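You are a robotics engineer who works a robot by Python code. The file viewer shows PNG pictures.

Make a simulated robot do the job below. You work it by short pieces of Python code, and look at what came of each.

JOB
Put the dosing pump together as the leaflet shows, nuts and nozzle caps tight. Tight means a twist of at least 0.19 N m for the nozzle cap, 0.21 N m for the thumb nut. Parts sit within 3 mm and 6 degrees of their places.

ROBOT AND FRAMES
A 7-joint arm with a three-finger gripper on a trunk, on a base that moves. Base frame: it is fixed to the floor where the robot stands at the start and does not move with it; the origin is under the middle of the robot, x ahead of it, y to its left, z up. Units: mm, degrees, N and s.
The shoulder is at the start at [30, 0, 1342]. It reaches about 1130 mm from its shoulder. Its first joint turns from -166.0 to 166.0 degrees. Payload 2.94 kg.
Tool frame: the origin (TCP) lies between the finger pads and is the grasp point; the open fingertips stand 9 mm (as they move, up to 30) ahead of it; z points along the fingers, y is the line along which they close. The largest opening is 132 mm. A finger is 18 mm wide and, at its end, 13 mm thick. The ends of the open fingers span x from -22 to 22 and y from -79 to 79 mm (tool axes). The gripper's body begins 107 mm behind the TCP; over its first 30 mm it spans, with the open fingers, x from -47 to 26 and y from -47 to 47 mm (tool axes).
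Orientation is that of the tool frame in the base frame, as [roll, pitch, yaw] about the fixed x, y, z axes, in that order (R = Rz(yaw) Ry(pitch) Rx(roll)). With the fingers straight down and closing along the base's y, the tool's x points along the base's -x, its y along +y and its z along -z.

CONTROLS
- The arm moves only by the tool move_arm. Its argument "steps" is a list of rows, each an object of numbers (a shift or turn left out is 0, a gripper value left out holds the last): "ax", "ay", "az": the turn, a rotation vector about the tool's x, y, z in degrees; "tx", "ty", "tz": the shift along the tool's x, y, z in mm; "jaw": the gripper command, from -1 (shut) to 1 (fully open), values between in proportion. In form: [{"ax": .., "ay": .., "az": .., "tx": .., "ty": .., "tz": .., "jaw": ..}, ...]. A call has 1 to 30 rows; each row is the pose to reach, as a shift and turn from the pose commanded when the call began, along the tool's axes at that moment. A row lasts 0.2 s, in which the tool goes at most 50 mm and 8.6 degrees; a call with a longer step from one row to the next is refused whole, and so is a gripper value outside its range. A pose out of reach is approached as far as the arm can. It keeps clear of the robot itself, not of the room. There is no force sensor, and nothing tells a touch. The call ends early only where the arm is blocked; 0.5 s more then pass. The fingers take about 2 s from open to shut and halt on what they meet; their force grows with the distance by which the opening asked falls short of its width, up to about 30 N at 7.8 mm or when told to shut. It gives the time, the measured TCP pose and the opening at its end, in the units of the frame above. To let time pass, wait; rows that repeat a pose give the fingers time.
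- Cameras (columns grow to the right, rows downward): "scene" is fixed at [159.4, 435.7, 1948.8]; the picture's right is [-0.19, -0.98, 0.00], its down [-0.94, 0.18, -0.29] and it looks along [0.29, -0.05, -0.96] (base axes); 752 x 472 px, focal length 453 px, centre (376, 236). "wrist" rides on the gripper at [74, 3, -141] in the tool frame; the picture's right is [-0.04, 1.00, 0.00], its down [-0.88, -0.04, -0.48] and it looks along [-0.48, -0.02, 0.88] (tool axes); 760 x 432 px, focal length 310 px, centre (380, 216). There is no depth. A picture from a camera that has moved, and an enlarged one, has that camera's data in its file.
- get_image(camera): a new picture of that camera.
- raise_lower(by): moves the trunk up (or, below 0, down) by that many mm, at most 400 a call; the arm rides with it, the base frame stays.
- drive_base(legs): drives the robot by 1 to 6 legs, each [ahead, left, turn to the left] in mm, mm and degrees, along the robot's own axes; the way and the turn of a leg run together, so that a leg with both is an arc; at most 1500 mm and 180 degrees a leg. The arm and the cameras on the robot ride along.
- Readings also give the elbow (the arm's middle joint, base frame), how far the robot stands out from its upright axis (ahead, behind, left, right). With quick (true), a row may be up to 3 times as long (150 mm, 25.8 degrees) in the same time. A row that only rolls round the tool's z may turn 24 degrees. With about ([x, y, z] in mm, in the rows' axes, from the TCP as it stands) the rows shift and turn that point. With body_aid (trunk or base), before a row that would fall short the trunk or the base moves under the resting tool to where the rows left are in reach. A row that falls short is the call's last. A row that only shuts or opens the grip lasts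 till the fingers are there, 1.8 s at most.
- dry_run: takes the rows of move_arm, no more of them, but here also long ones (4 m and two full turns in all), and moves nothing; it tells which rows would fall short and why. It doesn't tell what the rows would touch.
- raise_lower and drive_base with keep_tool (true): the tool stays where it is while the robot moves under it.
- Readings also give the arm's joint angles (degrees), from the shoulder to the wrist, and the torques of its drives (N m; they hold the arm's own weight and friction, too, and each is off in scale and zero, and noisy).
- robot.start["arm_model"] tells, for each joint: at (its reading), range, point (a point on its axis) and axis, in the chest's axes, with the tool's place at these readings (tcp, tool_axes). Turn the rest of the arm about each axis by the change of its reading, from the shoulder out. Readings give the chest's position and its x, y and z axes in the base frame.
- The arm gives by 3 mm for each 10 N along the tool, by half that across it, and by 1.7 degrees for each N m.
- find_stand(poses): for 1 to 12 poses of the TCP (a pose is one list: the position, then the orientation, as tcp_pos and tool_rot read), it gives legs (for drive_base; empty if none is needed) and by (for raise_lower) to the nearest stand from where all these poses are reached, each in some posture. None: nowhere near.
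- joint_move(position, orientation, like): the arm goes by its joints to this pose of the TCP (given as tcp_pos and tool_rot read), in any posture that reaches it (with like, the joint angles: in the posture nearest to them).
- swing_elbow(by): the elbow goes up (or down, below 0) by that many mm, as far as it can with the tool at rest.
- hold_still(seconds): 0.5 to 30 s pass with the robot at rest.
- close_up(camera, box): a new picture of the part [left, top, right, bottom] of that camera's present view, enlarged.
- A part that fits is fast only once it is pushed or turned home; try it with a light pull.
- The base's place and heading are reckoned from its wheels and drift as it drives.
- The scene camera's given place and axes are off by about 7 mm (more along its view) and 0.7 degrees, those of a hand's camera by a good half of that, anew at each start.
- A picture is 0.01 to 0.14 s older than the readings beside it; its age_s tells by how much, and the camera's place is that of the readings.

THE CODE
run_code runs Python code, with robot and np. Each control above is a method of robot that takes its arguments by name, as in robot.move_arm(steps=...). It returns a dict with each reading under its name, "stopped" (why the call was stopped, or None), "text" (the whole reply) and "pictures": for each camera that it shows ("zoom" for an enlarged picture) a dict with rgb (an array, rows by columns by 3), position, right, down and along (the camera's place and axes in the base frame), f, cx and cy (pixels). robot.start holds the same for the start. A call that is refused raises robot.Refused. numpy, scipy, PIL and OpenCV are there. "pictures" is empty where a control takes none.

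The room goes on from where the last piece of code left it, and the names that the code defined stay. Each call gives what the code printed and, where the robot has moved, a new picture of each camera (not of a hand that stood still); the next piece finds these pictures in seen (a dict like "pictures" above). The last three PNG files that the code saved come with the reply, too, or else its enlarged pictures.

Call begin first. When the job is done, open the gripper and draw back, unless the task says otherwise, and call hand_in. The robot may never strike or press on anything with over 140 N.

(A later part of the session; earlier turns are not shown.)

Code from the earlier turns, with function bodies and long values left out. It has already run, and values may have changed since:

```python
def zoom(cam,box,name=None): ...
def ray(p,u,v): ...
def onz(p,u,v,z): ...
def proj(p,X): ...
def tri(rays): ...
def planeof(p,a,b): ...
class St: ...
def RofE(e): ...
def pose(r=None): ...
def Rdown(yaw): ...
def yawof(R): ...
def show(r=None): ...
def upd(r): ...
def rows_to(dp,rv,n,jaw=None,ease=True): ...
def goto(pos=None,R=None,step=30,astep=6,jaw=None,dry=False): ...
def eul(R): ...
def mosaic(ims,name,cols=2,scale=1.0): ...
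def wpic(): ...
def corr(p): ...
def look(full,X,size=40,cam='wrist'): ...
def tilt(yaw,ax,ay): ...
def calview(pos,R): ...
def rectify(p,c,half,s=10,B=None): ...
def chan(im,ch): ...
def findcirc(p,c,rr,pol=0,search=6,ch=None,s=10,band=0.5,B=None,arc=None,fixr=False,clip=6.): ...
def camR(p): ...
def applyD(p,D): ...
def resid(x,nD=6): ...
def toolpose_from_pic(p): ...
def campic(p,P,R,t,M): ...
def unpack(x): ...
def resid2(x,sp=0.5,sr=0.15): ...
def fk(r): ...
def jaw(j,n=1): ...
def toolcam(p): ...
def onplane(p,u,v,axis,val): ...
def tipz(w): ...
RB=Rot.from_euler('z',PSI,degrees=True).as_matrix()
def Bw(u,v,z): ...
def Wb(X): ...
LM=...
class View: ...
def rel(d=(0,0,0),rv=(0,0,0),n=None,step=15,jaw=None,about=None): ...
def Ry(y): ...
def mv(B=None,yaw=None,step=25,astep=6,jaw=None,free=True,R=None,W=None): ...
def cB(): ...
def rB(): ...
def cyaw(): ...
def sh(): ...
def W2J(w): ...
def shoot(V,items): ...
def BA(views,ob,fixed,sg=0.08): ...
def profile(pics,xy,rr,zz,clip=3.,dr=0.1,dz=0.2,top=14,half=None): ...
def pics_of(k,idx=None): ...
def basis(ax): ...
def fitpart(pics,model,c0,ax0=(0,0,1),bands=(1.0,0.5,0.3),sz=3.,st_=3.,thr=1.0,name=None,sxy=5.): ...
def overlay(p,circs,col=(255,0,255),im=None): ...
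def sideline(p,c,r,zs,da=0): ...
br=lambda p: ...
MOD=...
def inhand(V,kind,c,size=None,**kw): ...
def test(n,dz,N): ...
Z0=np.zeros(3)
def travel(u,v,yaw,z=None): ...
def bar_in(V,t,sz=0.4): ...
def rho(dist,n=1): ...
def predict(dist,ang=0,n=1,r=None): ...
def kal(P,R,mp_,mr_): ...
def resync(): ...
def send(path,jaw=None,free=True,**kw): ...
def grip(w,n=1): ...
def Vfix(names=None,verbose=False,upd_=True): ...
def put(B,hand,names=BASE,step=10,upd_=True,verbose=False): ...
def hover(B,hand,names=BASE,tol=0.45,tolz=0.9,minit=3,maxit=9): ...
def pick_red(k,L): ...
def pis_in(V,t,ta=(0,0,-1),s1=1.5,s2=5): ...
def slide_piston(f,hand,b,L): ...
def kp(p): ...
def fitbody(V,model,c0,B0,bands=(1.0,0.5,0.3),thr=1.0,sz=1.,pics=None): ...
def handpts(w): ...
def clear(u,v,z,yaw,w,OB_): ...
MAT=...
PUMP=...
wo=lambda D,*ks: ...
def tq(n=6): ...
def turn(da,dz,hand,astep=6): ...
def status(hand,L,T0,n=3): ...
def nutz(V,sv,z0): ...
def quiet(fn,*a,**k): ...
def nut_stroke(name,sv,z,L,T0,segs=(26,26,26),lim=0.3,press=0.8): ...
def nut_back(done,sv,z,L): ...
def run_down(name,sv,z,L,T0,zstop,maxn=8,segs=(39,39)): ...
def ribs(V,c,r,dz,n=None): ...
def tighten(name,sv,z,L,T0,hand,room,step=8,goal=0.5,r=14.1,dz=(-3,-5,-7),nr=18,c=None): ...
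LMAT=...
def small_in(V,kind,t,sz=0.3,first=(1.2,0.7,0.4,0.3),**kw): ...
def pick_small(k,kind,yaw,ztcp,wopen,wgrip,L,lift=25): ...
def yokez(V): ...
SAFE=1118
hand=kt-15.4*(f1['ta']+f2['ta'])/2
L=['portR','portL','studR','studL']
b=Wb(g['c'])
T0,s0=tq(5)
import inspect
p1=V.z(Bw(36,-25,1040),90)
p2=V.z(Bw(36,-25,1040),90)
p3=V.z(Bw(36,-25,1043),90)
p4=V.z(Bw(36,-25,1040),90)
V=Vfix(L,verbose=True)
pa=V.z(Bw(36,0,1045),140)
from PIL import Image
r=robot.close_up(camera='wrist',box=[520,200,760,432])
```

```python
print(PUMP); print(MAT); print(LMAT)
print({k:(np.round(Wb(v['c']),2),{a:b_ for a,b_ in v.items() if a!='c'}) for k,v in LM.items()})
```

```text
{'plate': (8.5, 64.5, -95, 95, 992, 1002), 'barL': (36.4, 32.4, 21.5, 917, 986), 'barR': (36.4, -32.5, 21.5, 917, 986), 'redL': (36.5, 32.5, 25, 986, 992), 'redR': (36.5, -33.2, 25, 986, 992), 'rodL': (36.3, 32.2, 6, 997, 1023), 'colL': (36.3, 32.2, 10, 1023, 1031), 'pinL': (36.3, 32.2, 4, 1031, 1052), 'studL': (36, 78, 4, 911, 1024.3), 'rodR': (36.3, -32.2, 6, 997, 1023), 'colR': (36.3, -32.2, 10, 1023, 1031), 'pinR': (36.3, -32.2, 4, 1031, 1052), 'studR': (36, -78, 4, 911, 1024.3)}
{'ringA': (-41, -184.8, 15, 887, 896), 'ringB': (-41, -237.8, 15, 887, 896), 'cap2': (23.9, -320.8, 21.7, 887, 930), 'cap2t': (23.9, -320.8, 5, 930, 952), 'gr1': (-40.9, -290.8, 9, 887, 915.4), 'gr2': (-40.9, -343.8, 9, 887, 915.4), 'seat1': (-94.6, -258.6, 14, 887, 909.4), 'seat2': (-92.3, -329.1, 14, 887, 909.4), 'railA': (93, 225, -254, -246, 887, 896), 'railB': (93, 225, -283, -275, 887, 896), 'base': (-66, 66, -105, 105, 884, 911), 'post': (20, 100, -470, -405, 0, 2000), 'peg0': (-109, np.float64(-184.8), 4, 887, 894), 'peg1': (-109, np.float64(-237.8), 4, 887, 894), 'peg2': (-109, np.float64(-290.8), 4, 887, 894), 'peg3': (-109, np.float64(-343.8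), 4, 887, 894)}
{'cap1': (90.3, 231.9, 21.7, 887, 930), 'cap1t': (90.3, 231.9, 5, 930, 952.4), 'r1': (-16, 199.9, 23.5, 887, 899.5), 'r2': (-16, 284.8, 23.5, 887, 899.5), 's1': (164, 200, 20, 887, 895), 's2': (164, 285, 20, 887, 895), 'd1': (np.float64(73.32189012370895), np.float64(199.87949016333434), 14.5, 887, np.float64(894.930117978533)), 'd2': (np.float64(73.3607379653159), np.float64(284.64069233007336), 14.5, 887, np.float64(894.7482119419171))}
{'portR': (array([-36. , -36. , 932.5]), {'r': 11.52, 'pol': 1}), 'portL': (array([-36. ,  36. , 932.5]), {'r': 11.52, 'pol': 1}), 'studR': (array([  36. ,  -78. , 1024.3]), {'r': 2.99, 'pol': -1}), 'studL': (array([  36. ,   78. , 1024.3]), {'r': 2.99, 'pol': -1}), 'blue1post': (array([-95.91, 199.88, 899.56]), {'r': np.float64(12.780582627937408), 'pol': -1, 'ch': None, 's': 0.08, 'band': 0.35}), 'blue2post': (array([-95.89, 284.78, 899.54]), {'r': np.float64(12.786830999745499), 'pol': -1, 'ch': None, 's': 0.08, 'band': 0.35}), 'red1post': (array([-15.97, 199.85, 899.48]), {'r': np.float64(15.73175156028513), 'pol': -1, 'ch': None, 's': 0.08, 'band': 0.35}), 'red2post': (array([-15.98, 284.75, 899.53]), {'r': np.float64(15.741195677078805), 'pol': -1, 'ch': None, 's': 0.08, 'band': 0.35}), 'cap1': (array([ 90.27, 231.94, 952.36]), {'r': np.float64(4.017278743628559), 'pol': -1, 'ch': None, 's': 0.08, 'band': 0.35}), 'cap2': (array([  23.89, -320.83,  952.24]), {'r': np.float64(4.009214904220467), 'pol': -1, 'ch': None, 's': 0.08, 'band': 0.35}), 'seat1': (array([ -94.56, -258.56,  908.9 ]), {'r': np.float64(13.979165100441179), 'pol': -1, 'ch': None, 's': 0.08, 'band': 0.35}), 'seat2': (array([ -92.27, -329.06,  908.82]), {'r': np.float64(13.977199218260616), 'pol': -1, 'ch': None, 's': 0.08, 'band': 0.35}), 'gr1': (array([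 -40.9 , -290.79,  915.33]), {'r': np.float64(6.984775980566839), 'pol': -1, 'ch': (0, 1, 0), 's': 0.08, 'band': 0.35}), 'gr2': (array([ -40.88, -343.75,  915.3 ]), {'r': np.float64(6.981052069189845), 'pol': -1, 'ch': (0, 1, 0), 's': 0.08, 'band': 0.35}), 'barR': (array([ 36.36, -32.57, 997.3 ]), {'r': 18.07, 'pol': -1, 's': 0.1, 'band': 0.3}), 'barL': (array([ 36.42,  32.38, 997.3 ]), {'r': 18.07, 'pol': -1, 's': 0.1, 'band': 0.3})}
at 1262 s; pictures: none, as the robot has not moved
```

```python
PUMP.update(nutL=(36,78,14.5,1002,1017),nutR=(36,-78,14.5,1002,1017),yoke=(24,48,-46,46,1031,1039.5),knobL=(36.3,32.2,9,1039,1057),knobR=(36.3,-32.2,9,1039,1057),
 portL=(-36,36,16.1,911,932.5),portR=(-36,-36,16.1,911,932.5),base=(-66,66,-105,105,884,911))
MAT.pop('ringA',None); MAT.pop('ringB',None)
MAT['hA']=(-41,-184.8,15,887,897); MAT['hB']=(-41,-237.8,15,887,897)
ys=list(range(-180,181,15))
def tab(u,v,z,w,D):
    print('  ',[(y,)+clear(u,v,z,y,w,D) for y in ys])
print('seat1'); tab(-94.56,-258.56,930,40,wo(MAT,'seat1'))
print('seat2'); tab(-92.27,-329.06,930,40,wo(MAT,'seat2','seat1'))
print('seat at portR'); tab(-36,-36,965,38,wo(PUMP,'portR'))
print('seat at portL'); tab(-36,36,965,38,wo(PUMP,'portL'))
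print('gr1'); tab(-40.9,-290.79,935,30,wo(MAT,'gr1','seat1','seat2'))
print('gr2'); tab(-40.9,-343.75,935,30,wo(MAT,'gr1','gr2','seat1','seat2'))
print('cap2'); tab(23.89,-320.83,930,54,wo(MAT,'gr1','gr2','seat1','seat2','cap2','cap2t'))
print([(w,tipz(w)) for w in (15,20,28,40,42,50,54,60)])
```

```text
seat1
   [(-180, 6.1, 'peg2'), (-165, 6.1, 'peg1'), (-150, 6.1, 'peg1'), (-135, 6.1, 'peg1'), (-120, 6.1, 'peg1'), (-105, 4.0, 'hB'), (-90, 6.0, 'hB'), (-75, 9.2, 'hB'), (-60, 8.8, 'hB'), (-45, 5.1, 'hB'), (-30, 4.3, 'hB'), (-15, 6.1, 'peg1'), (0, 6.1, 'peg1'), (15, 6.1, 'peg1'), (30, 6.1, 'peg1'), (45, 6.1, 'peg1'), (60, 6.1, 'peg1'), (75, 6.1, 'peg1'), (90, 6.3, 'peg1'), (105, 6.3, 'peg2'), (120, 6.1, 'peg2'), (135, 6.1, 'peg2'), (150, 6.1, 'peg2'), (165, 6.1, 'peg2'), (180, 6.1, 'peg2')]
seat2
   [(-180, 6.2, 'peg3'), (-165, 7.2, 'peg2'), (-150, 6.9, 'gr2'), (-135, 4.8, 'gr2'), (-120, 5.7, 'gr2'), (-105, 6.0, 'gr2'), (-90, 5.7, 'gr2'), (-75, 4.5, 'gr2'), (-60, 6.1, 'peg3'), (-45, 6.1, 'peg3'), (-30, 6.1, 'peg3'), (-15, 6.1, 'peg2'), (0, 6.2, 'peg2'), (15, 7.2, 'peg2'), (30, 7.3, 'peg2'), (45, 6.3, 'peg2'), (60, 5.8, 'gr2'), (75, 6.0, 'gr2'), (90, 5.8, 'gr2'), (105, 6.1, 'peg3'), (120, 6.1, 'peg3'), (135, 6.1, 'peg3'), (150, 6.1, 'peg3'), (165, 6.1, 'peg3'), (180, 6.2, 'peg3')]
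seat at portR
   [(-180, 21.5, 'plate'), (-165, 11.5, 'plate'), (-150, 3.8, 'plate'), (-135, -1.1, 'plate'), (-120, -2.9, 'plate'), (-105, -1.5, 'plate'), (-90, 3.0, 'plate'), (-75, -1.5, 'plate'), (-60, -2.9, 'plate'), (-45, -1.1, 'plate'), (-30, 3.8, 'plate'), (-15, 11.5, 'plate'), (0, 21.5, 'plate'), (15, 21.1, 'portL'), (30, 15.1, 'plate'), (45, 8.1, 'plate'), (60, 3.6, 'plate'), (75, 1.8, 'plate'), (90, 3.0, 'plate'), (105, 1.8, 'plate'), (120, 3.6, 'plate'), (135, 8.1, 'plate'), (150, 15.1, 'plate'), (165, 22.3, 'portL'), (180, 21.5, 'plate')]
seat at portL
   [(-180, 21.5, 'plate'), (-165, 11.5, 'plate'), (-150, 3.8, 'plate'), (-135, -1.1, 'plate'), (-120, -2.9, 'plate'), (-105, -1.5, 'plate'), (-90, 3.0, 'plate'), (-75, -1.5, 'plate'), (-60, -2.9, 'plate'), (-45, -1.1, 'plate'), (-30, 3.8, 'plate'), (-15, 11.5, 'plate'), (0, 21.5, 'plate'), (15, 19.8, 'knobL'), (30, 15.1, 'plate'), (45, 8.1, 'plate'), (60, 3.6, 'plate'), (75, 1.8, 'plate'), (90, 3.0, 'plate'), (105, 1.8, 'plate'), (120, 3.6, 'plate'), (135, 8.1, 'plate'), (150, 15.1, 'plate'), (165, 21.1, 'portR'), (180, 21.5, 'plate')]
gr1
   [(-180, 12.4, 'hB'), (-165, 11.2, 'cap2'), (-150, 5.9, 'cap2'), (-135, 7.9, 'cap2'), (-120, 11.9, 'cap2'), (-105, 11.2, 'cap2'), (-90, 6.5, 'cap2'), (-75, 6.9, 'cap2'), (-60, 12.0, 'hB'), (-45, 8.5, 'hB'), (-30, 8.5, 'hB'), (-15, 11.1, 'hB'), (0, 12.4, 'gr2'), (15, 11.1, 'hB'), (30, 8.5, 'hB'), (45, 8.5, 'hB'), (60, 11.9, 'cap2'), (75, 11.2, 'cap2'), (90, 12.1, 'cap2'), (105, 18.0, 'cap2'), (120, 14.9, 'gr2'), (135, 8.9, 'gr2'), (150, 9.0, 'gr2'), (165, 11.4, 'hB'), (180, 12.4, 'hB')]
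gr2
   [(-180, 31.2, 'post'), (-165, 28.2, 'cap2'), (-150, 23.0, 'cap2'), (-135, 17.4, 'cap2'), (-120, 8.4, 'cap2'), (-105, 3.2, 'cap2'), (-90, 5.6, 'cap2'), (-75, 9.3, 'cap2'), (-60, 8.4, 'cap2'), (-45, 3.7, 'cap2'), (-30, 4.5, 'cap2'), (-15, 12.0, 'cap2'), (0, 19.9, 'post'), (15, 24.8, 'cap2'), (30, 30.7, 'cap2'), (45, 30.4, 'cap2'), (60, 21.2, 'cap2'), (75, 13.0, 'cap2'), (90, 8.5, 'cap2'), (105, 9.3, 'cap2'), (120, -13.3, 'post'), (135, -12.6, 'post'), (150, -15.0, 'post'), (165, 5.1, 'post'), (180, 31.2, 'post')]
cap2
   [(-180, 33.2, 'post'), (-165, 29.4, 'post'), (-150, 24.0, 'post'), (-135, 17.7, 'post'), (-120, 20.0, 'post'), (-105, 26.6, 'post'), (-90, 33.1, 'railB'), (-75, 33.3, 'post'), (-60, 24.0, 'post'), (-45, 17.7, 'post'), (-30, 20.0, 'post'), (-15, 26.6, 'post'), (0, 33.2, 'post'), (15, 32.3, 'post'), (30, 30.5, 'post'), (45, 31.8, 'post'), (60, 13.8, 'post'), (75, -5.0, 'post'), (90, -20.8, 'post'), (105, -19.8, 'post'), (120, -21.8, 'post'), (135, -11.3, 'post'), (150, 5.7, 'post'), (165, 29.0, 'post'), (180, 33.2, 'post')]
[(15, np.float64(29.48201206067654)), (20, np.float64(29.742383096650784)), (28, np.float64(29.971422738143602)), (40, np.float64(29.88562083862459)), (42, np.float64(29.82120021884471)), (50, np.float64(29.41901756723442)), (54, np.float64(29.130311730817468)), (60, np.float64(28.58571279792899))]
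at 1262 s; pictures: none, as the robot has not moved
```

```python
MOD['seat']=[dict(r=13.98,dz=0,pol=-1),dict(r=4.8,dz=-0.5,pol=0,arc=[(110,250)]),dict(r=10,dz=-21.2,pol=-1,arc=[(-50,50)])]
mv((cB()[0],cB()[1],SAFE+10),step=10)
Lm=['gr1','gr2','seat2','cap2','portR']
c=Wb(LM['seat1']['c']); travel(c[0],c[1],0,z=SAFE+10); grip(40)
V=put((c[0],c[1],1020),Z0,Lm+['seat1'],step=20); V=put((c[0],c[1],957),Z0,Lm+['seat1'],step=15); print(V.used)
V=hover((c[0],c[1],932),Z0,Lm+['seat1'],tol=0.45,tolz=0.6,minit=3); f0=inhand(V,'seat',Bw(*c),bands=(0.6,0.3),sz=0.3,thr=0.5)
mosaic(f0['vis'],'a.png',1,1)
```

```text
at [ -95.81 -258.1  1019.15] err [-1.25  0.46 -0.85] e [-0.35  0.13 -0.24] tilt [ 0.04 -0.01] n 4 w 40.1 tq [-0.7, -26.39, -19.53, -12.87, -0.19, -0.1, -0.26]
at [ -93.46 -259.84  957.92] err [ 1.1  -1.27  0.92] e [ 0.52 -0.61  0.44] tilt [-0.06  0.06] n 5 w 40.1 tq [-0.18, -28.62, -18.9, -11.14, -0.08, 0.01, -0.26]
['gr1', 'seat2', 'cap2', 'portR', 'seat1']
at [ -94.02 -259.55  939.  ] err [ 0.54 -0.98  1.  ] e [ 0.39 -0.68  0.68] tilt [ 0.06 -0.08] n 3 w 40.1 tq [-1.25, -28.77, -19.26, -11.26, -0.11, 0.01, -0.14]
at [ -94.82 -258.41  935.09] err [-0.27  0.16  0.09] e [ 0.03 -0.29  0.47] tilt [ 0.05 -0.02] n 3 w 40.1 tq [-0.86, -29.11, -19.02, -10.3, 0.0, 0.09, -0.29]
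at [ -93.77 -258.42  931.71] err [ 0.78  0.15 -0.29] e [ 0.62 -0.06  0.06] tilt [ 0.06 -0.05] n 3 w 40.1 tq [-0.53, -28.9, -18.85, -10.18, -0.05, 0.02, -0.25]
at [ -94.05 -258.39  932.23] err [0.51 0.18 0.23] e [0.85 0.09 0.23] tilt [ 0.11 -0.02] n 3 w 40.1 tq [-0.99, -27.84, -19.12, -11.36, -0.16, 0.05, -0.2]
at [ -94.54 -258.54  931.83] err [ 0.02  0.02 -0.17] e [0.65 0.09 0.04] tilt [ 0.07 -0.02] n 3 w 40.1 tq [-0.62, -29.33, -19.04, -10.65, -0.07, -0.03, -0.3]
seat B [ -94.56 -258.56  908.85] tilt [0.45 0.02] | tool [ 0.05 -0.01 22.99] tilt [-0.52  0.  ] inl [0.82, 1.0, 0.82] sd [0.08 0.03 0.18 0.29 0.15]
at 1273 s; pictures: scene, wrist, a.png
```

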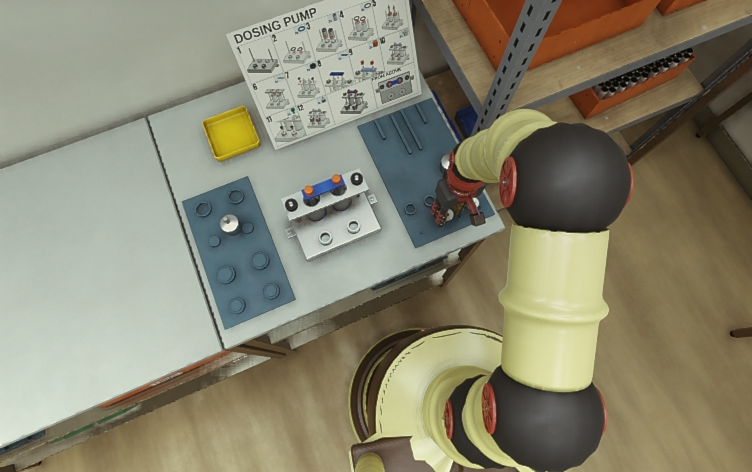

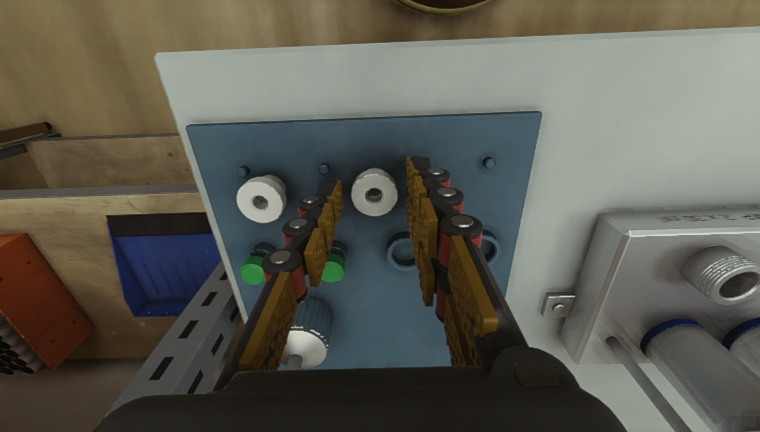

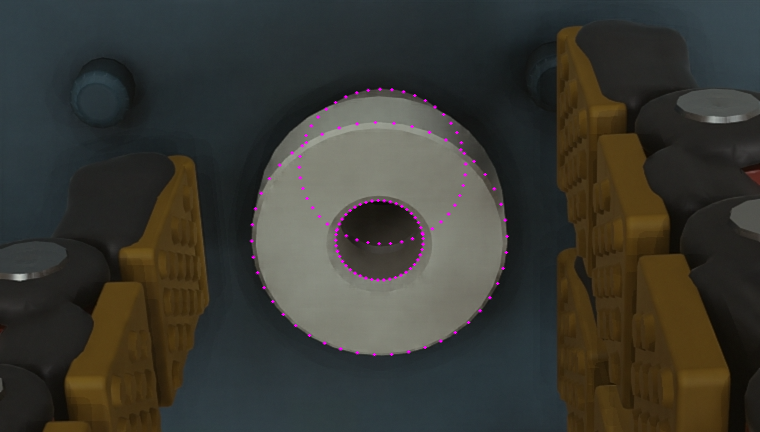

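```python
MOD['seat']=[dict(r=13.98,dz=0,pol=-1),dict(r=4.8,dz=-0.5,pol=0,arc=[(110,250)]),dict(r=10,dz=-21.2,pol=-1,arc=[(-30,30)]),dict(r=14,dz=-7.85,pol=-1,arc=[(-75,75)])]
f0=inhand(V,'seat',Bw(*c),bands=(0.6,0.3),sz=0.3,thr=0.5)
Lm=['gr1','gr2','seat2','cap2','portR']
grip(18); sh(); V=Vfix(Lm,upd_=False); t=V.R.T@(Bw(*c)-V.P); t[1]=0.3; f1=small_in(V,'seat',t,first=(1.2,0.6,0.3))
mv(cB()+[0,0,25],step=5); V=Vfix(Lm); f2=small_in(V,'seat',f1['t'],first=(0.6,0.3),ax0=V.R@f1['ta']); del LM['seat1']
mosaic(f0['vis']+f1['vis']+f2['vis'],'a.png',2,0.7)
```

```text
seat B [ -94.54 -258.56  908.8 ] tilt [ 0.45 -0.02] | tool [ 0.03 -0.02 23.03] tilt [-0.52 -0.03] inl [0.82, 1.0, 1.0, 0.92] sd [0.07 0.03 0.16 0.32 0.16]
cmd [ -95.19 -258.63  931.8 ] 0.0 read-cmd [-0.    1.61  1.7 ] rot [-0.08  0.05 -0.11] w 26.1 J7 -25.3 tq [-1.15, -27.78, -18.12, -10.2, -0.27, 0.1, -0.15]
seat B [ -94.82 -258.01  908.92] tilt [ 0.52 -0.1 ] | tool [-0.53  0.64 23.43] tilt [-0.46 -0.15] inl [0.59, 1.0, 1.0, 0.8] sd [0.08 0.03 0.18 0.35 0.16]
seat B [ -95.01 -258.5   932.65] tilt [ 0.6 -0.2] | tool [-0.54  0.64 23.44] tilt [-0.52 -0.24] inl [0.57, 0.96, 1.0, 0.76] sd [0.08 0.03 0.19 0.36 0.16]
at 1277 s; pictures: scene, wrist, a.png
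```

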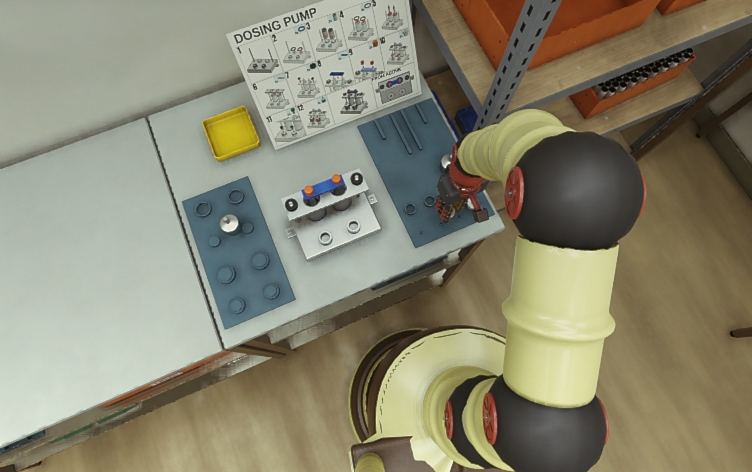

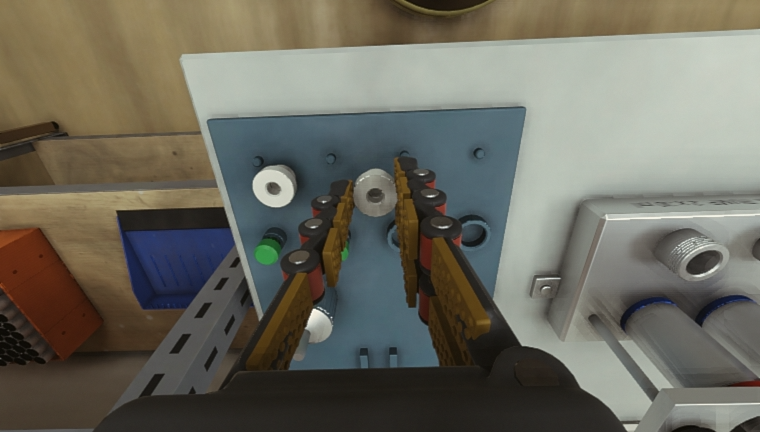

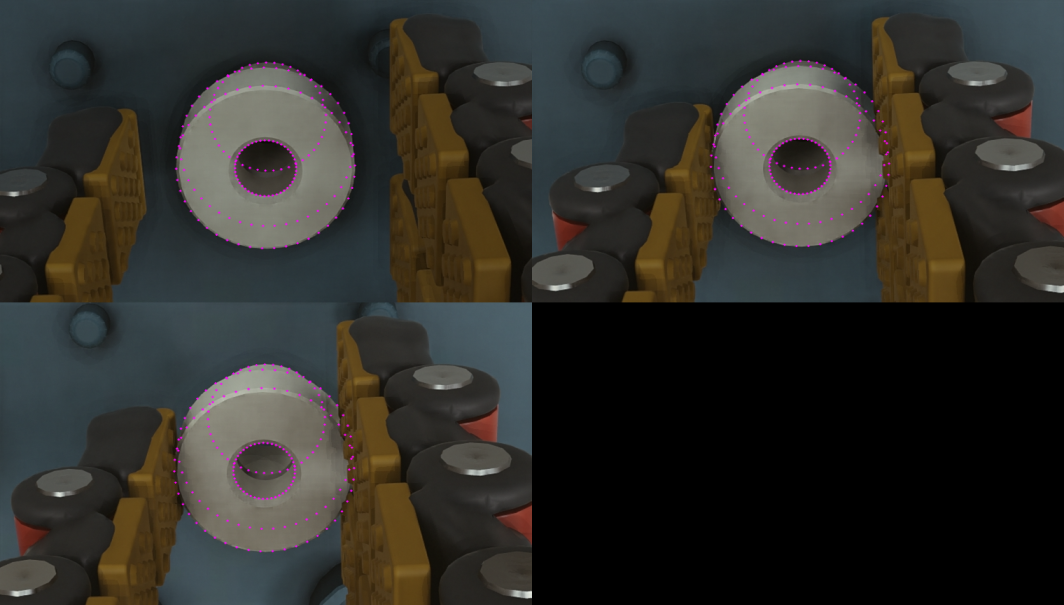

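```python
hand=f2['t']+np.array([0,0.04,21.85])
mv((-95,-258,1050),step=15); mv((-70,36,1050),step=25)
L=['portR','portL','studR','studL','blue1post','red1post','cap1']
V=put((-36,36,975),hand,L,step=12,verbose=True)
V=put((-36,36,950),hand,L,step=10,verbose=True)
f3=small_in(V,'seat',f2['t'],first=(0.6,0.3))
mosaic([br(V.z(Bw(-36,36,940),80))],'a.png',1,1)
```

```text
miss studR (np.float64(2.97), np.float64(0.4), np.float64(0.38))
  miss studL (np.float64(3.04), np.float64(0.17), np.float64(0.37))
  fix ['portR', 'portL', 'blue1post', 'red1post', 'cap1'] e [ 0.09 -0.   -0.63 -0.01  0.06 -0.01] maxres 2.5
at [-35.91  36.87 976.65] err [0.09 0.87 1.65] e [0.06 0.31 0.57] tilt [-0.06 -0.12] n 5 w 26.1 tq [-0.39, -28.83, -20.7, -13.28, -0.04, -0.02, -0.26]
  miss portL (np.float64(11.6), np.float64(0.33), np.float64(0.4))
  miss studR (np.float64(3.03), np.float64(0.46), np.float64(0.33))
  miss studL (np.float64(3.03), np.float64(0.15), np.float64(0.23))
  fix ['portR', 'blue1post', 'red1post', 'cap1'] e [-0.51  0.2   0.2  -0.    0.02 -0.  ] maxres 2.4
at [-36.62  35.13 952.49] err [-0.62 -0.87  2.49] e [-0.34 -0.48  1.45] tilt [-0.07 -0.14] n 4 w 26.1 tq [-0.69, -28.62, -19.94, -13.52, -0.01, 0.05, -0.23]
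seat B [-36.51  35.15 974.18] tilt [ 0.62 -0.08] | tool [-0.62  0.65 23.6 ] tilt [-0.54 -0.23] inl [0.46, 1.0, 1.0, 0.54] sd [0.09 0.03 0.21 0.38 0.16]
at 1285 s; pictures: scene, wrist, a.png
```

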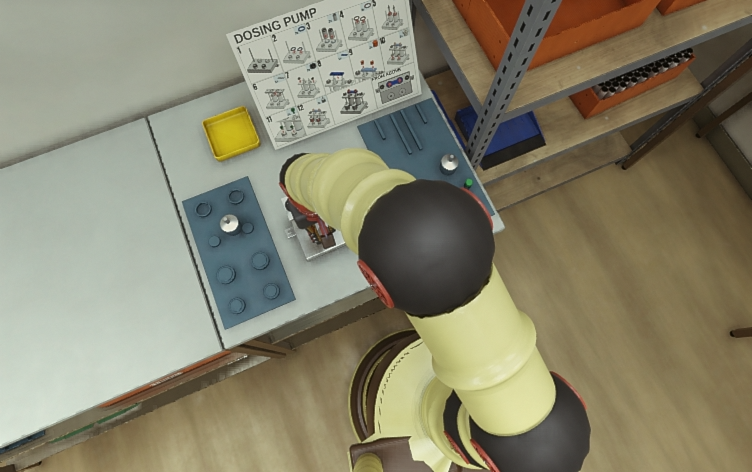

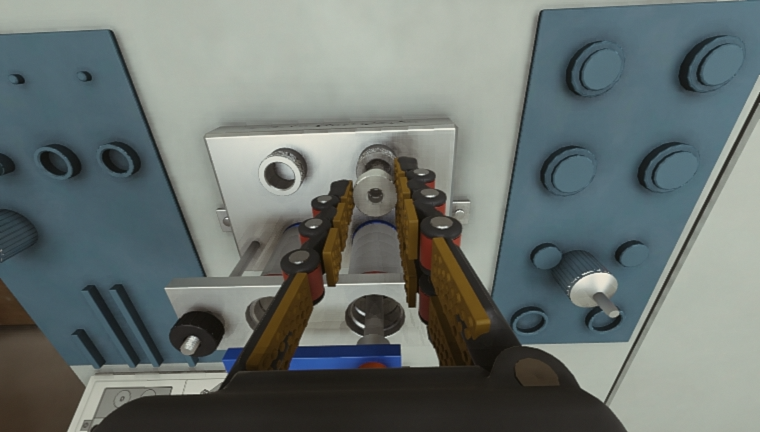

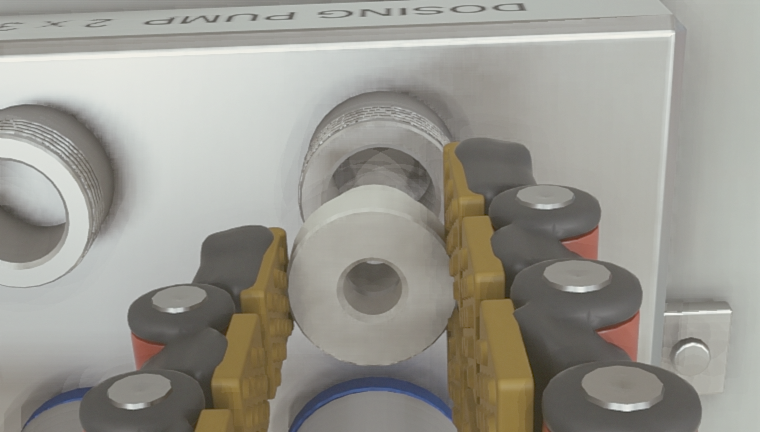

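```python
L=['portR','blue1post','red1post','blue2post','red2post','cap1']
V=hover((-36,36,934.8),hand,L,tol=0.4,tolz=0.8,minit=3)
T0=tq(3)[0]
if np.hypot(*V.err[:2])<0.45:
    for z in (931,927.5,924,920.5):
        V=put((-36,36,z),hand,L,upd_=False); dT=tq(1)[0]-T0; print(z,'dT',dT)
        if V.err[2]>2.2 or dT[1]>3: break
mosaic([br(V.z(Bw(-36,36,935),80))],'a.png',1,1)
```

```text
at [-36.29  35.31 941.89] err [-0.29 -0.69  1.09] e [-0.2  -0.53  0.88] tilt [-0.11 -0.1 ] n 6 w 26.1 tq [-1.22, -29.87, -20.13, -12.64, -0.19, -0.02, -0.23]
at [-36.18  36.65 937.84] err [-0.18  0.65  0.04] e [-0.27  0.18  0.55] tilt [-0.05 -0.11] n 6 w 26.1 tq [-0.44, -30.07, -19.86, -12.39, -0.09, -0.03, -0.22]
at [-35.74  36.24 934.98] err [0.26 0.24 0.18] e [0.06 0.28 0.48] tilt [-0.1  -0.09] n 5 w 26.1 tq [-1.19, -29.97, -20.14, -12.39, -0.17, -0.04, -0.15]
at [-35.81  36.44 931.11] err [0.19 0.44 0.11] e [0.04 0.17 0.29] tilt [-0.08 -0.09] n 5 w 26.1 tq [-1.2, -30.06, -20.11, -12.04, -0.04, -0.02, -0.27]
931 dT [ 0.13 -0.13 -0.17  0.27 -0.01  0.05 -0.01]
at [-36.28  35.73 927.39] err [-0.28 -0.27 -0.11] e [0.02 0.1  0.17] tilt [-0.09 -0.09] n 5 w 26.1 tq [-1.51, -29.8, -20.07, -12.27, -0.19, -0.02, -0.11]
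927.5 dT [0.62 0.13 0.06 0.01 0.04 0.03 0.  ]
at [-36.53  36.2  924.42] err [-0.53  0.2   0.42] e [0.01 0.06 0.1 ] tilt [-0.07 -0.08] n 5 w 26.1 tq [-1.62, -30.24, -19.82, -12.34, -0.2, -0.03, -0.18]
924 dT [ 0.13 -0.35 -0.32  0.29 -0.02 -0.01  0.04]
at [-36.02  36.32 920.96] err [-0.02  0.32  0.46] e [0.01 0.04 0.06] tilt [-0.09 -0.11] n 5 w 26.1 tq [-1.08, -30.38, -19.79, -11.97, -0.18, 0.03, -0.23]
920.5 dT [ 0.46 -0.4  -0.16  0.41  0.05  0.02 -0.03]
at 1293 s; pictures: scene, wrist, a.png
```

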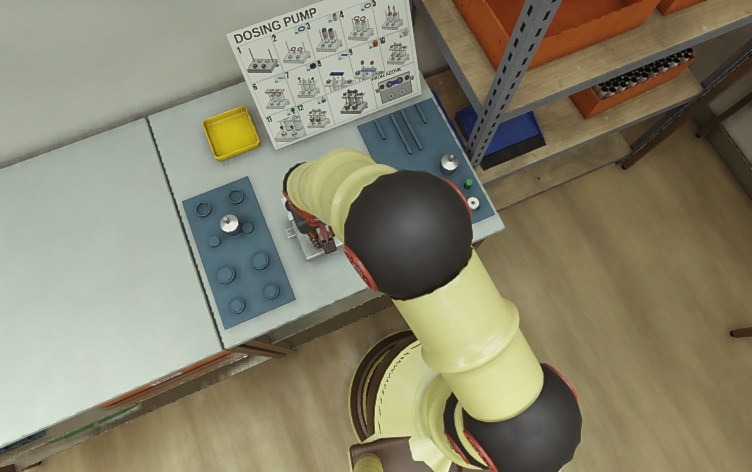

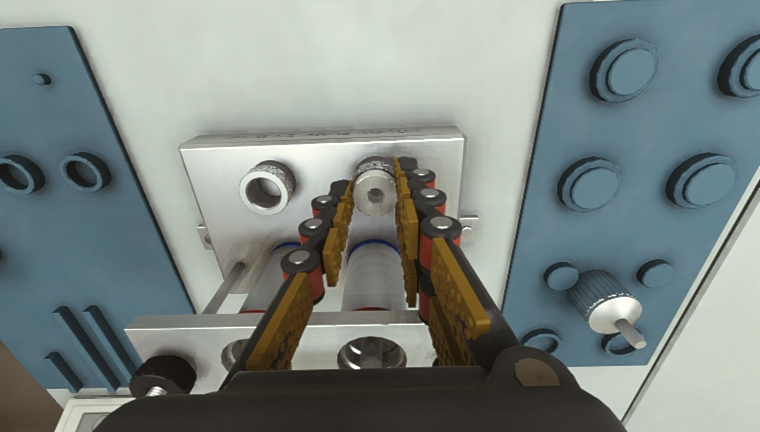

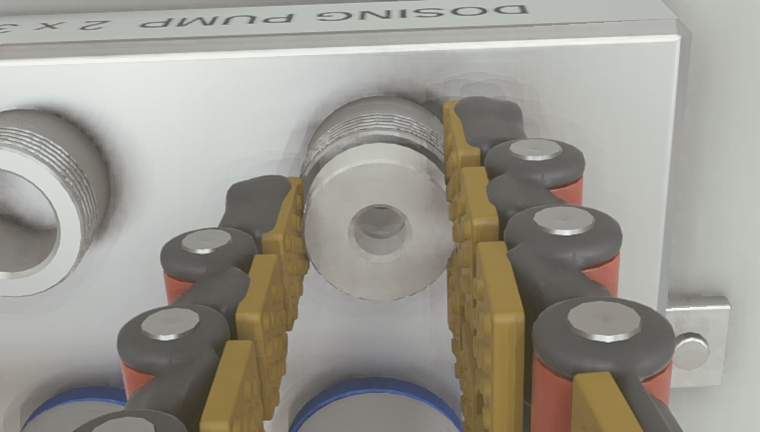

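```python
for z in (918.5,917,915.5,914):
    V=put((-36,36,z),hand,L,upd_=False); dT=tq(2)[0]-T0; print(z,'dT',dT)
    if dT[1]>6: break
f3=small_in(V,'seat',f2['t'],first=(0.6,0.3))
V=put((-36,36,918.2),hand,L,upd_=False); dT=tq(2)[0]-T0; print(dT)
V=put((-36,36,921),hand,L,upd_=False); dT=tq(2)[0]-T0; print(dT)
f4=small_in(V,'seat',f2['t'],first=(1.2,0.6,0.3))
mosaic(f3['vis']+f4['vis'],'a.png',2,0.8)
```

```text
at [-35.21  36.15 919.09] err [0.79 0.15 0.59] e [0.01 0.02 0.04] tilt [-0.05 -0.1 ] n 5 w 26.1 tq [-0.58, -28.76, -18.92, -11.25, -0.16, 0.11, -0.27]
918.5 dT [-0.16  0.59  1.29  1.21  0.14 -0.18  0.03]
at [-35.97  35.8  919.06] err [ 0.03 -0.2   2.06] e [0.   0.02 0.03] tilt [-0.03 -0.11] n 5 w 26.1 tq [-0.85, -24.83, -17.24, -10.83, 0.02, -0.23, -0.24]
917 dT [-0.26  3.04  2.94  1.47  0.18 -0.57  0.04]
at [-35.95  35.82 919.04] err [ 0.05 -0.18  3.54] e [0.   0.01 0.02] tilt [-0.02 -0.06] n 5 w 26.1 tq [-1.42, -23.38, -14.28, -8.51, 0.04, -0.09, -0.25]
915.5 dT [-0.07  5.77  5.71  3.66  0.09 -0.14 -0.  ]
at [-35.76  35.9  917.93] err [ 0.24 -0.1   3.93] e [0.   0.01 0.02] tilt [-0.   -0.04] n 5 w 26.1 tq [0.2, -23.2, -14.73, -10.38, -0.24, -0.67, -0.27]
914 dT [ 0.85  5.62  5.12  2.8  -0.17 -0.73  0.01]
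seat B [-35.44  35.82 939.92] tilt [0.38 0.27] | tool [-0.86  0.6  23.3 ] tilt [-0.38  0.23] inl [0.57, 0.32, 0.0, 0.86] sd [0.09 0.04 0.22 0.48 0.32]
at [-35.38  35.59 917.38] err [ 0.62 -0.41 -0.82] e [0.   0.01 0.01] tilt [-0.03 -0.02] n 5 w 26.1 tq [-0.77, -28.56, -18.4, -10.48, -0.38, 0.06, -0.21]
[0.07 0.87 1.74 1.88 0.01 0.19 0.03]
at [-36.73  35.26 919.7 ] err [-0.73 -0.74 -1.3 ] e [0.   0.   0.01] tilt [-0.08 -0.1 ] n 5 w 26.1 tq [-1.28, -29.77, -20.47, -11.66, -0.14, 0.1, -0.24]
[ 0.37 -0.83  0.45  0.69  0.07 -0.06 -0.01]
seat B [-36.38  35.2  941.68] tilt [0.61 0.12] | tool [-0.86  0.59 23.31] tilt [-0.53  0.02] inl [0.54, 0.38, 0.0, 0.9] sd [0.09 0.04 0.22 0.49 0.35]
at 1302 s; pictures: scene, wrist, a.png
```

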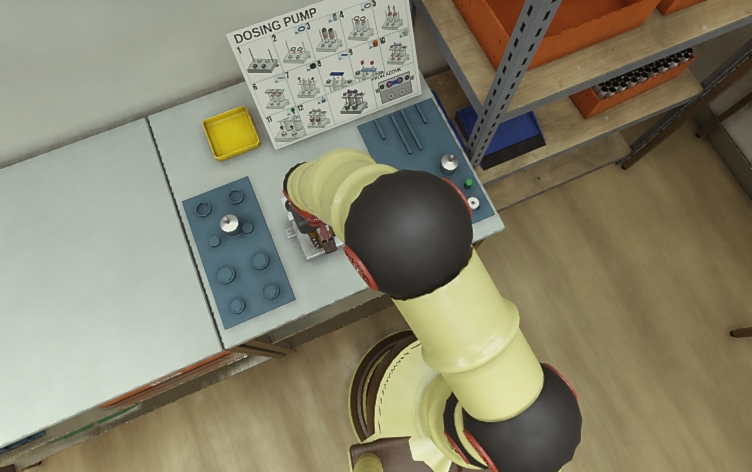

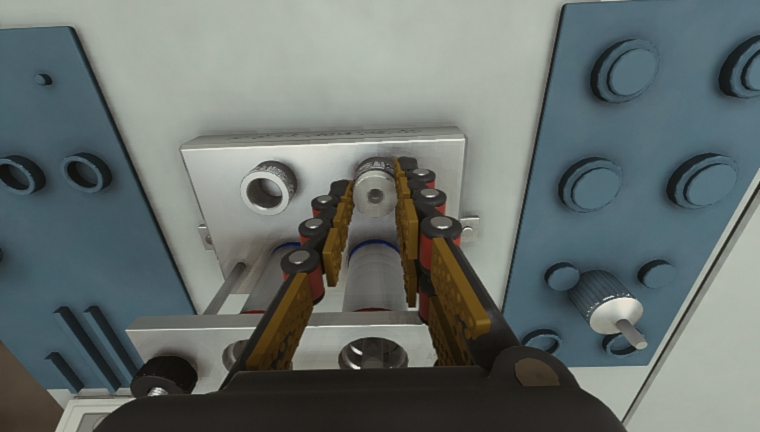

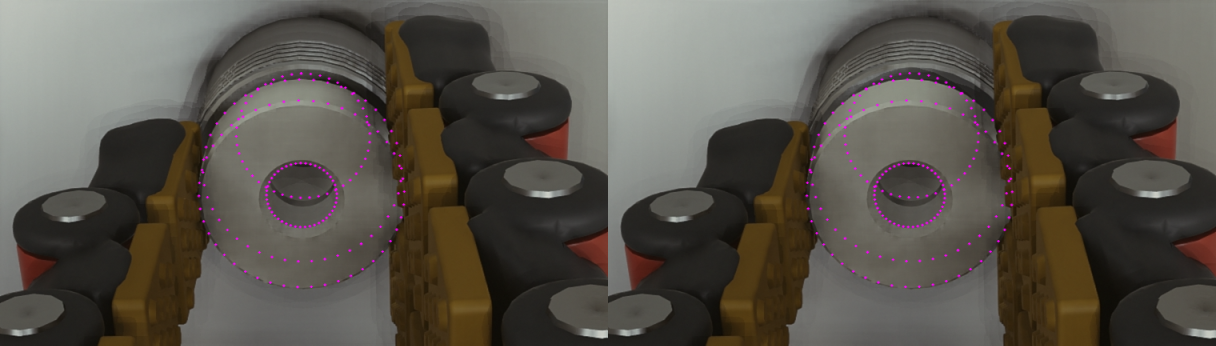

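```python
V=put((-36,36,918.0),hand,L,upd_=False); print(tq(1)[0]-T0)
grip(38); mv(cB()+[0,0,30],step=6); V=Vfix(L,verbose=True)
MOD['seatin']=[dict(r=13.98,dz=0,pol=0,arc=[(95,265)]),dict(r=4.8,dz=-0.5,pol=0,arc=[(110,250)]),dict(r=5.8,dz=0.55,pol=0),dict(r=14,dz=-7.85,pol=-1,arc=[(-75,75)])]
f=inhand(V,'seatin',Bw(-36,36,940.4),bands=(0.7,0.4,0.3),sz=2,thr=0.3)
mosaic(f['vis']+[br(V.z(Bw(-36,36,935),60))],'a.png',2,0.8)
```

```text
at [-35.56  35.36 917.47] err [ 0.44 -0.64 -0.53] e [0. 0. 0.] tilt [-0.07 -0.11] n 4 w 26.1 tq [-0.54, -30.3, -19.94, -11.9, -0.02, -0.01, -0.28]
[ 0.33 -0.23  0.65  1.08  0.06 -0.14 -0.04]
  fix ['portR', 'blue1post', 'red1post', 'blue2post', 'red2post', 'cap1'] e [ 0.45  0.03  0.13  0.03  0.01 -0.05] maxres 2.5
seatin B [-36.36  34.97 939.7 ] tilt [2.42 0.39] | tool [-0.14 -2.05 53.26] tilt [-2.35  0.31] inl [0.61, 1.0, 0.5, 1.0] sd [0.12 0.05 0.29 0.63 0.54]
at 1305 s; pictures: scene, wrist, a.png
```

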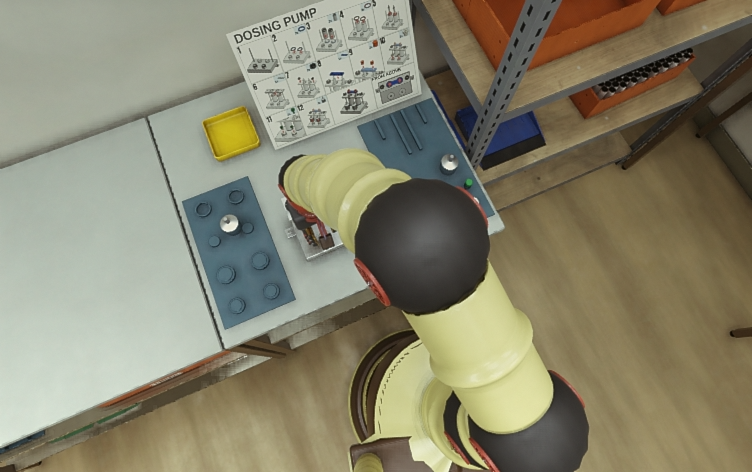

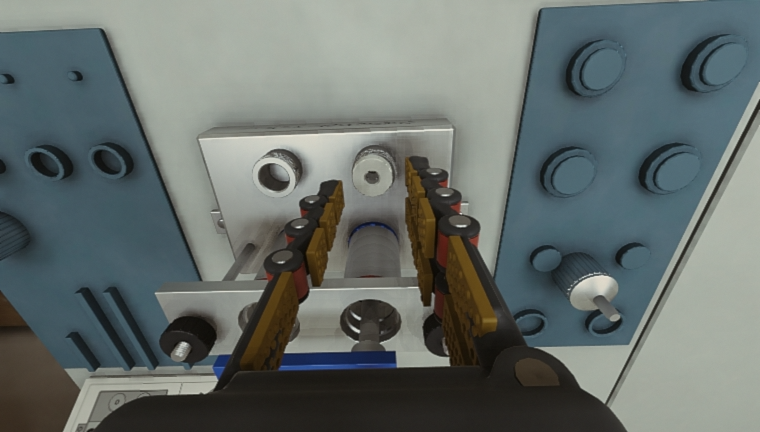

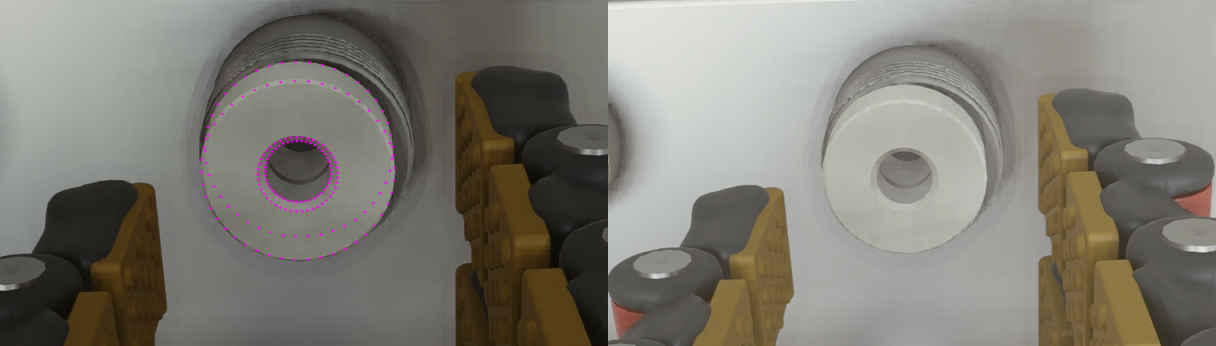

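```python
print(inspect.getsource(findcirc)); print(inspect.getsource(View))
pics=[V.z(Bw(-36,36,937),45)]; Vs=[V]
mv((-45,-10,1005),step=10); V=Vfix(L+['studL','studR'],verbose=True); pics.append(V.z(Bw(-36,36,937),45)); Vs.append(V)
hp=[V.z(Bw(-41,v,897),45) for v in(-184.8,-237.8)]
mv((-110,-10,1005),step=10); V=Vfix(L+['studL','studR'],verbose=True); pics.append(V.z(Bw(-36,36,937),45)); Vs.append(V)
f=fitpart(pics,MOD['seatin'],Bw(-36.3,35,940),bands=(0.7,0.4,0.3),sz=2,thr=0.3); print(Wb(f['c']),np.degrees(RB.T@f['ax'])[:2],f['inl'],f['sd'])
mosaic(f['vis']+[br(p) for p in hp],'a.png',2,0.8)
```

```text
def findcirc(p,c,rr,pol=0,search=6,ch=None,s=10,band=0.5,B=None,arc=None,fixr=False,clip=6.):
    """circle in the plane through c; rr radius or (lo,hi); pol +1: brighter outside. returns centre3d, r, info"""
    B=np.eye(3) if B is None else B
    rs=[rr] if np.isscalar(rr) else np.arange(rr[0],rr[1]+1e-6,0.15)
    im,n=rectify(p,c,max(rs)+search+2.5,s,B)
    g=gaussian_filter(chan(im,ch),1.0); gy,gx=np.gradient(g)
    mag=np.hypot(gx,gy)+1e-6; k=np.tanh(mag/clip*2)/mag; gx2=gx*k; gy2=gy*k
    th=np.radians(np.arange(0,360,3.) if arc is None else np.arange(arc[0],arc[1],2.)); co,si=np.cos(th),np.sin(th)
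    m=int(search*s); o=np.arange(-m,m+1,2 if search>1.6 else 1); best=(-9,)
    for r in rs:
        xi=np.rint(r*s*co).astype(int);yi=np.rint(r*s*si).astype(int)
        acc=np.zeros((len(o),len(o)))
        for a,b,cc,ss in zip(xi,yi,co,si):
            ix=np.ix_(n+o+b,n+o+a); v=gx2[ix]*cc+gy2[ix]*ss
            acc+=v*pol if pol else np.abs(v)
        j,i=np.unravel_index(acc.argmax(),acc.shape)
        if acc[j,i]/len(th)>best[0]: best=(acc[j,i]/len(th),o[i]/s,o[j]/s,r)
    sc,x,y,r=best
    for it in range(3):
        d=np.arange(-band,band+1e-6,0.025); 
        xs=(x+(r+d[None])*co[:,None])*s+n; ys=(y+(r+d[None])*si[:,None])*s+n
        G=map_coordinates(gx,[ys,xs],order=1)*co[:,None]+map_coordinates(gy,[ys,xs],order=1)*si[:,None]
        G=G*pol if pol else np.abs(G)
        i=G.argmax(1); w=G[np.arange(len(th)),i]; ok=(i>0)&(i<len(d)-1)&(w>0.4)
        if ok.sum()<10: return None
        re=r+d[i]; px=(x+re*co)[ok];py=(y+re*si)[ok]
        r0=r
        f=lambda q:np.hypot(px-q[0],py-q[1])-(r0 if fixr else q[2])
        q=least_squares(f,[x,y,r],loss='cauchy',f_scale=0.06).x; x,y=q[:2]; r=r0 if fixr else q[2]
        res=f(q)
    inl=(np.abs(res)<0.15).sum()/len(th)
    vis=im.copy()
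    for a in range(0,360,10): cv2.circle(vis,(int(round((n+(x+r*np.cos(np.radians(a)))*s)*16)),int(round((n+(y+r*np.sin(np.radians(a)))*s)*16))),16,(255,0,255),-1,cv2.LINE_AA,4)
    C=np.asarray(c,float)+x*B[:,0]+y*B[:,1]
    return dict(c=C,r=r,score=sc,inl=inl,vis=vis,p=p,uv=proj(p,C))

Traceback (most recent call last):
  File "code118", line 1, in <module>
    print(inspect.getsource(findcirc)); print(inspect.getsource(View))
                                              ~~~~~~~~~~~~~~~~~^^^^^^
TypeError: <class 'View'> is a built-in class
at 1305 s; pictures: none, as the robot has not moved
```

```python
pics=[V.z(Bw(-36,36,937),45)]; Vs=[V]
mv((-45,-10,1005),step=10); V=Vfix(L+['studL','studR'],verbose=True); pics.append(V.z(Bw(-36,36,937),45)); Vs.append(V)
hp=[V.z(Bw(-41,v,897),45) for v in(-184.8,-237.8)]
mv((-110,-10,1005),step=10); V=Vfix(L+['studL','studR'],verbose=True); pics.append(V.z(Bw(-36,36,937),45)); Vs.append(V)
f=fitpart(pics,MOD['seatin'],Bw(-36.3,35,940),bands=(0.7,0.4,0.3),sz=2,thr=0.3); print(Wb(f['c']),np.degrees(RB.T@f['ax'])[:2],f['inl'],f['sd'])
mosaic(f['vis']+[br(p) for p in hp],'a.png',2,0.8)
```

```text
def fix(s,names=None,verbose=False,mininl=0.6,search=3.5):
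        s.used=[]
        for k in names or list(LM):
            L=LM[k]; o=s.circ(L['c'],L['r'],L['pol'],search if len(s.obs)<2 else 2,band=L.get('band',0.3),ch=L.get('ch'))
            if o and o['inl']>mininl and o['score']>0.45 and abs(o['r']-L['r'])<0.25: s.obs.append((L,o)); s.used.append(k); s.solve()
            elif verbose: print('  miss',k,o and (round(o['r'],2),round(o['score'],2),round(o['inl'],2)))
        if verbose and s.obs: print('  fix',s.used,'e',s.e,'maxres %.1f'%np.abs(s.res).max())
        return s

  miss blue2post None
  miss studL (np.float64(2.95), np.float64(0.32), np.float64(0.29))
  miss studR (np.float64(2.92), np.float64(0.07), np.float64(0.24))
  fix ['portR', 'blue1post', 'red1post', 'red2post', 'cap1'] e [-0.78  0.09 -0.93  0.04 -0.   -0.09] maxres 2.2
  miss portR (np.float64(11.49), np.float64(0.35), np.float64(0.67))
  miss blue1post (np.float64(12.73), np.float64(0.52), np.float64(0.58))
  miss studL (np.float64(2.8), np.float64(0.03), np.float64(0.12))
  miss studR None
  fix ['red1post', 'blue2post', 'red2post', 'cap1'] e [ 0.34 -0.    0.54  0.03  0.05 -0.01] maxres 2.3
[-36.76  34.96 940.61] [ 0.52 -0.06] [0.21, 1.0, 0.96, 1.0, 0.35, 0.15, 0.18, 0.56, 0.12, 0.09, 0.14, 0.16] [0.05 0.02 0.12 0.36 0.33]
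at 1308 s; pictures: scene, wrist, a.png
```

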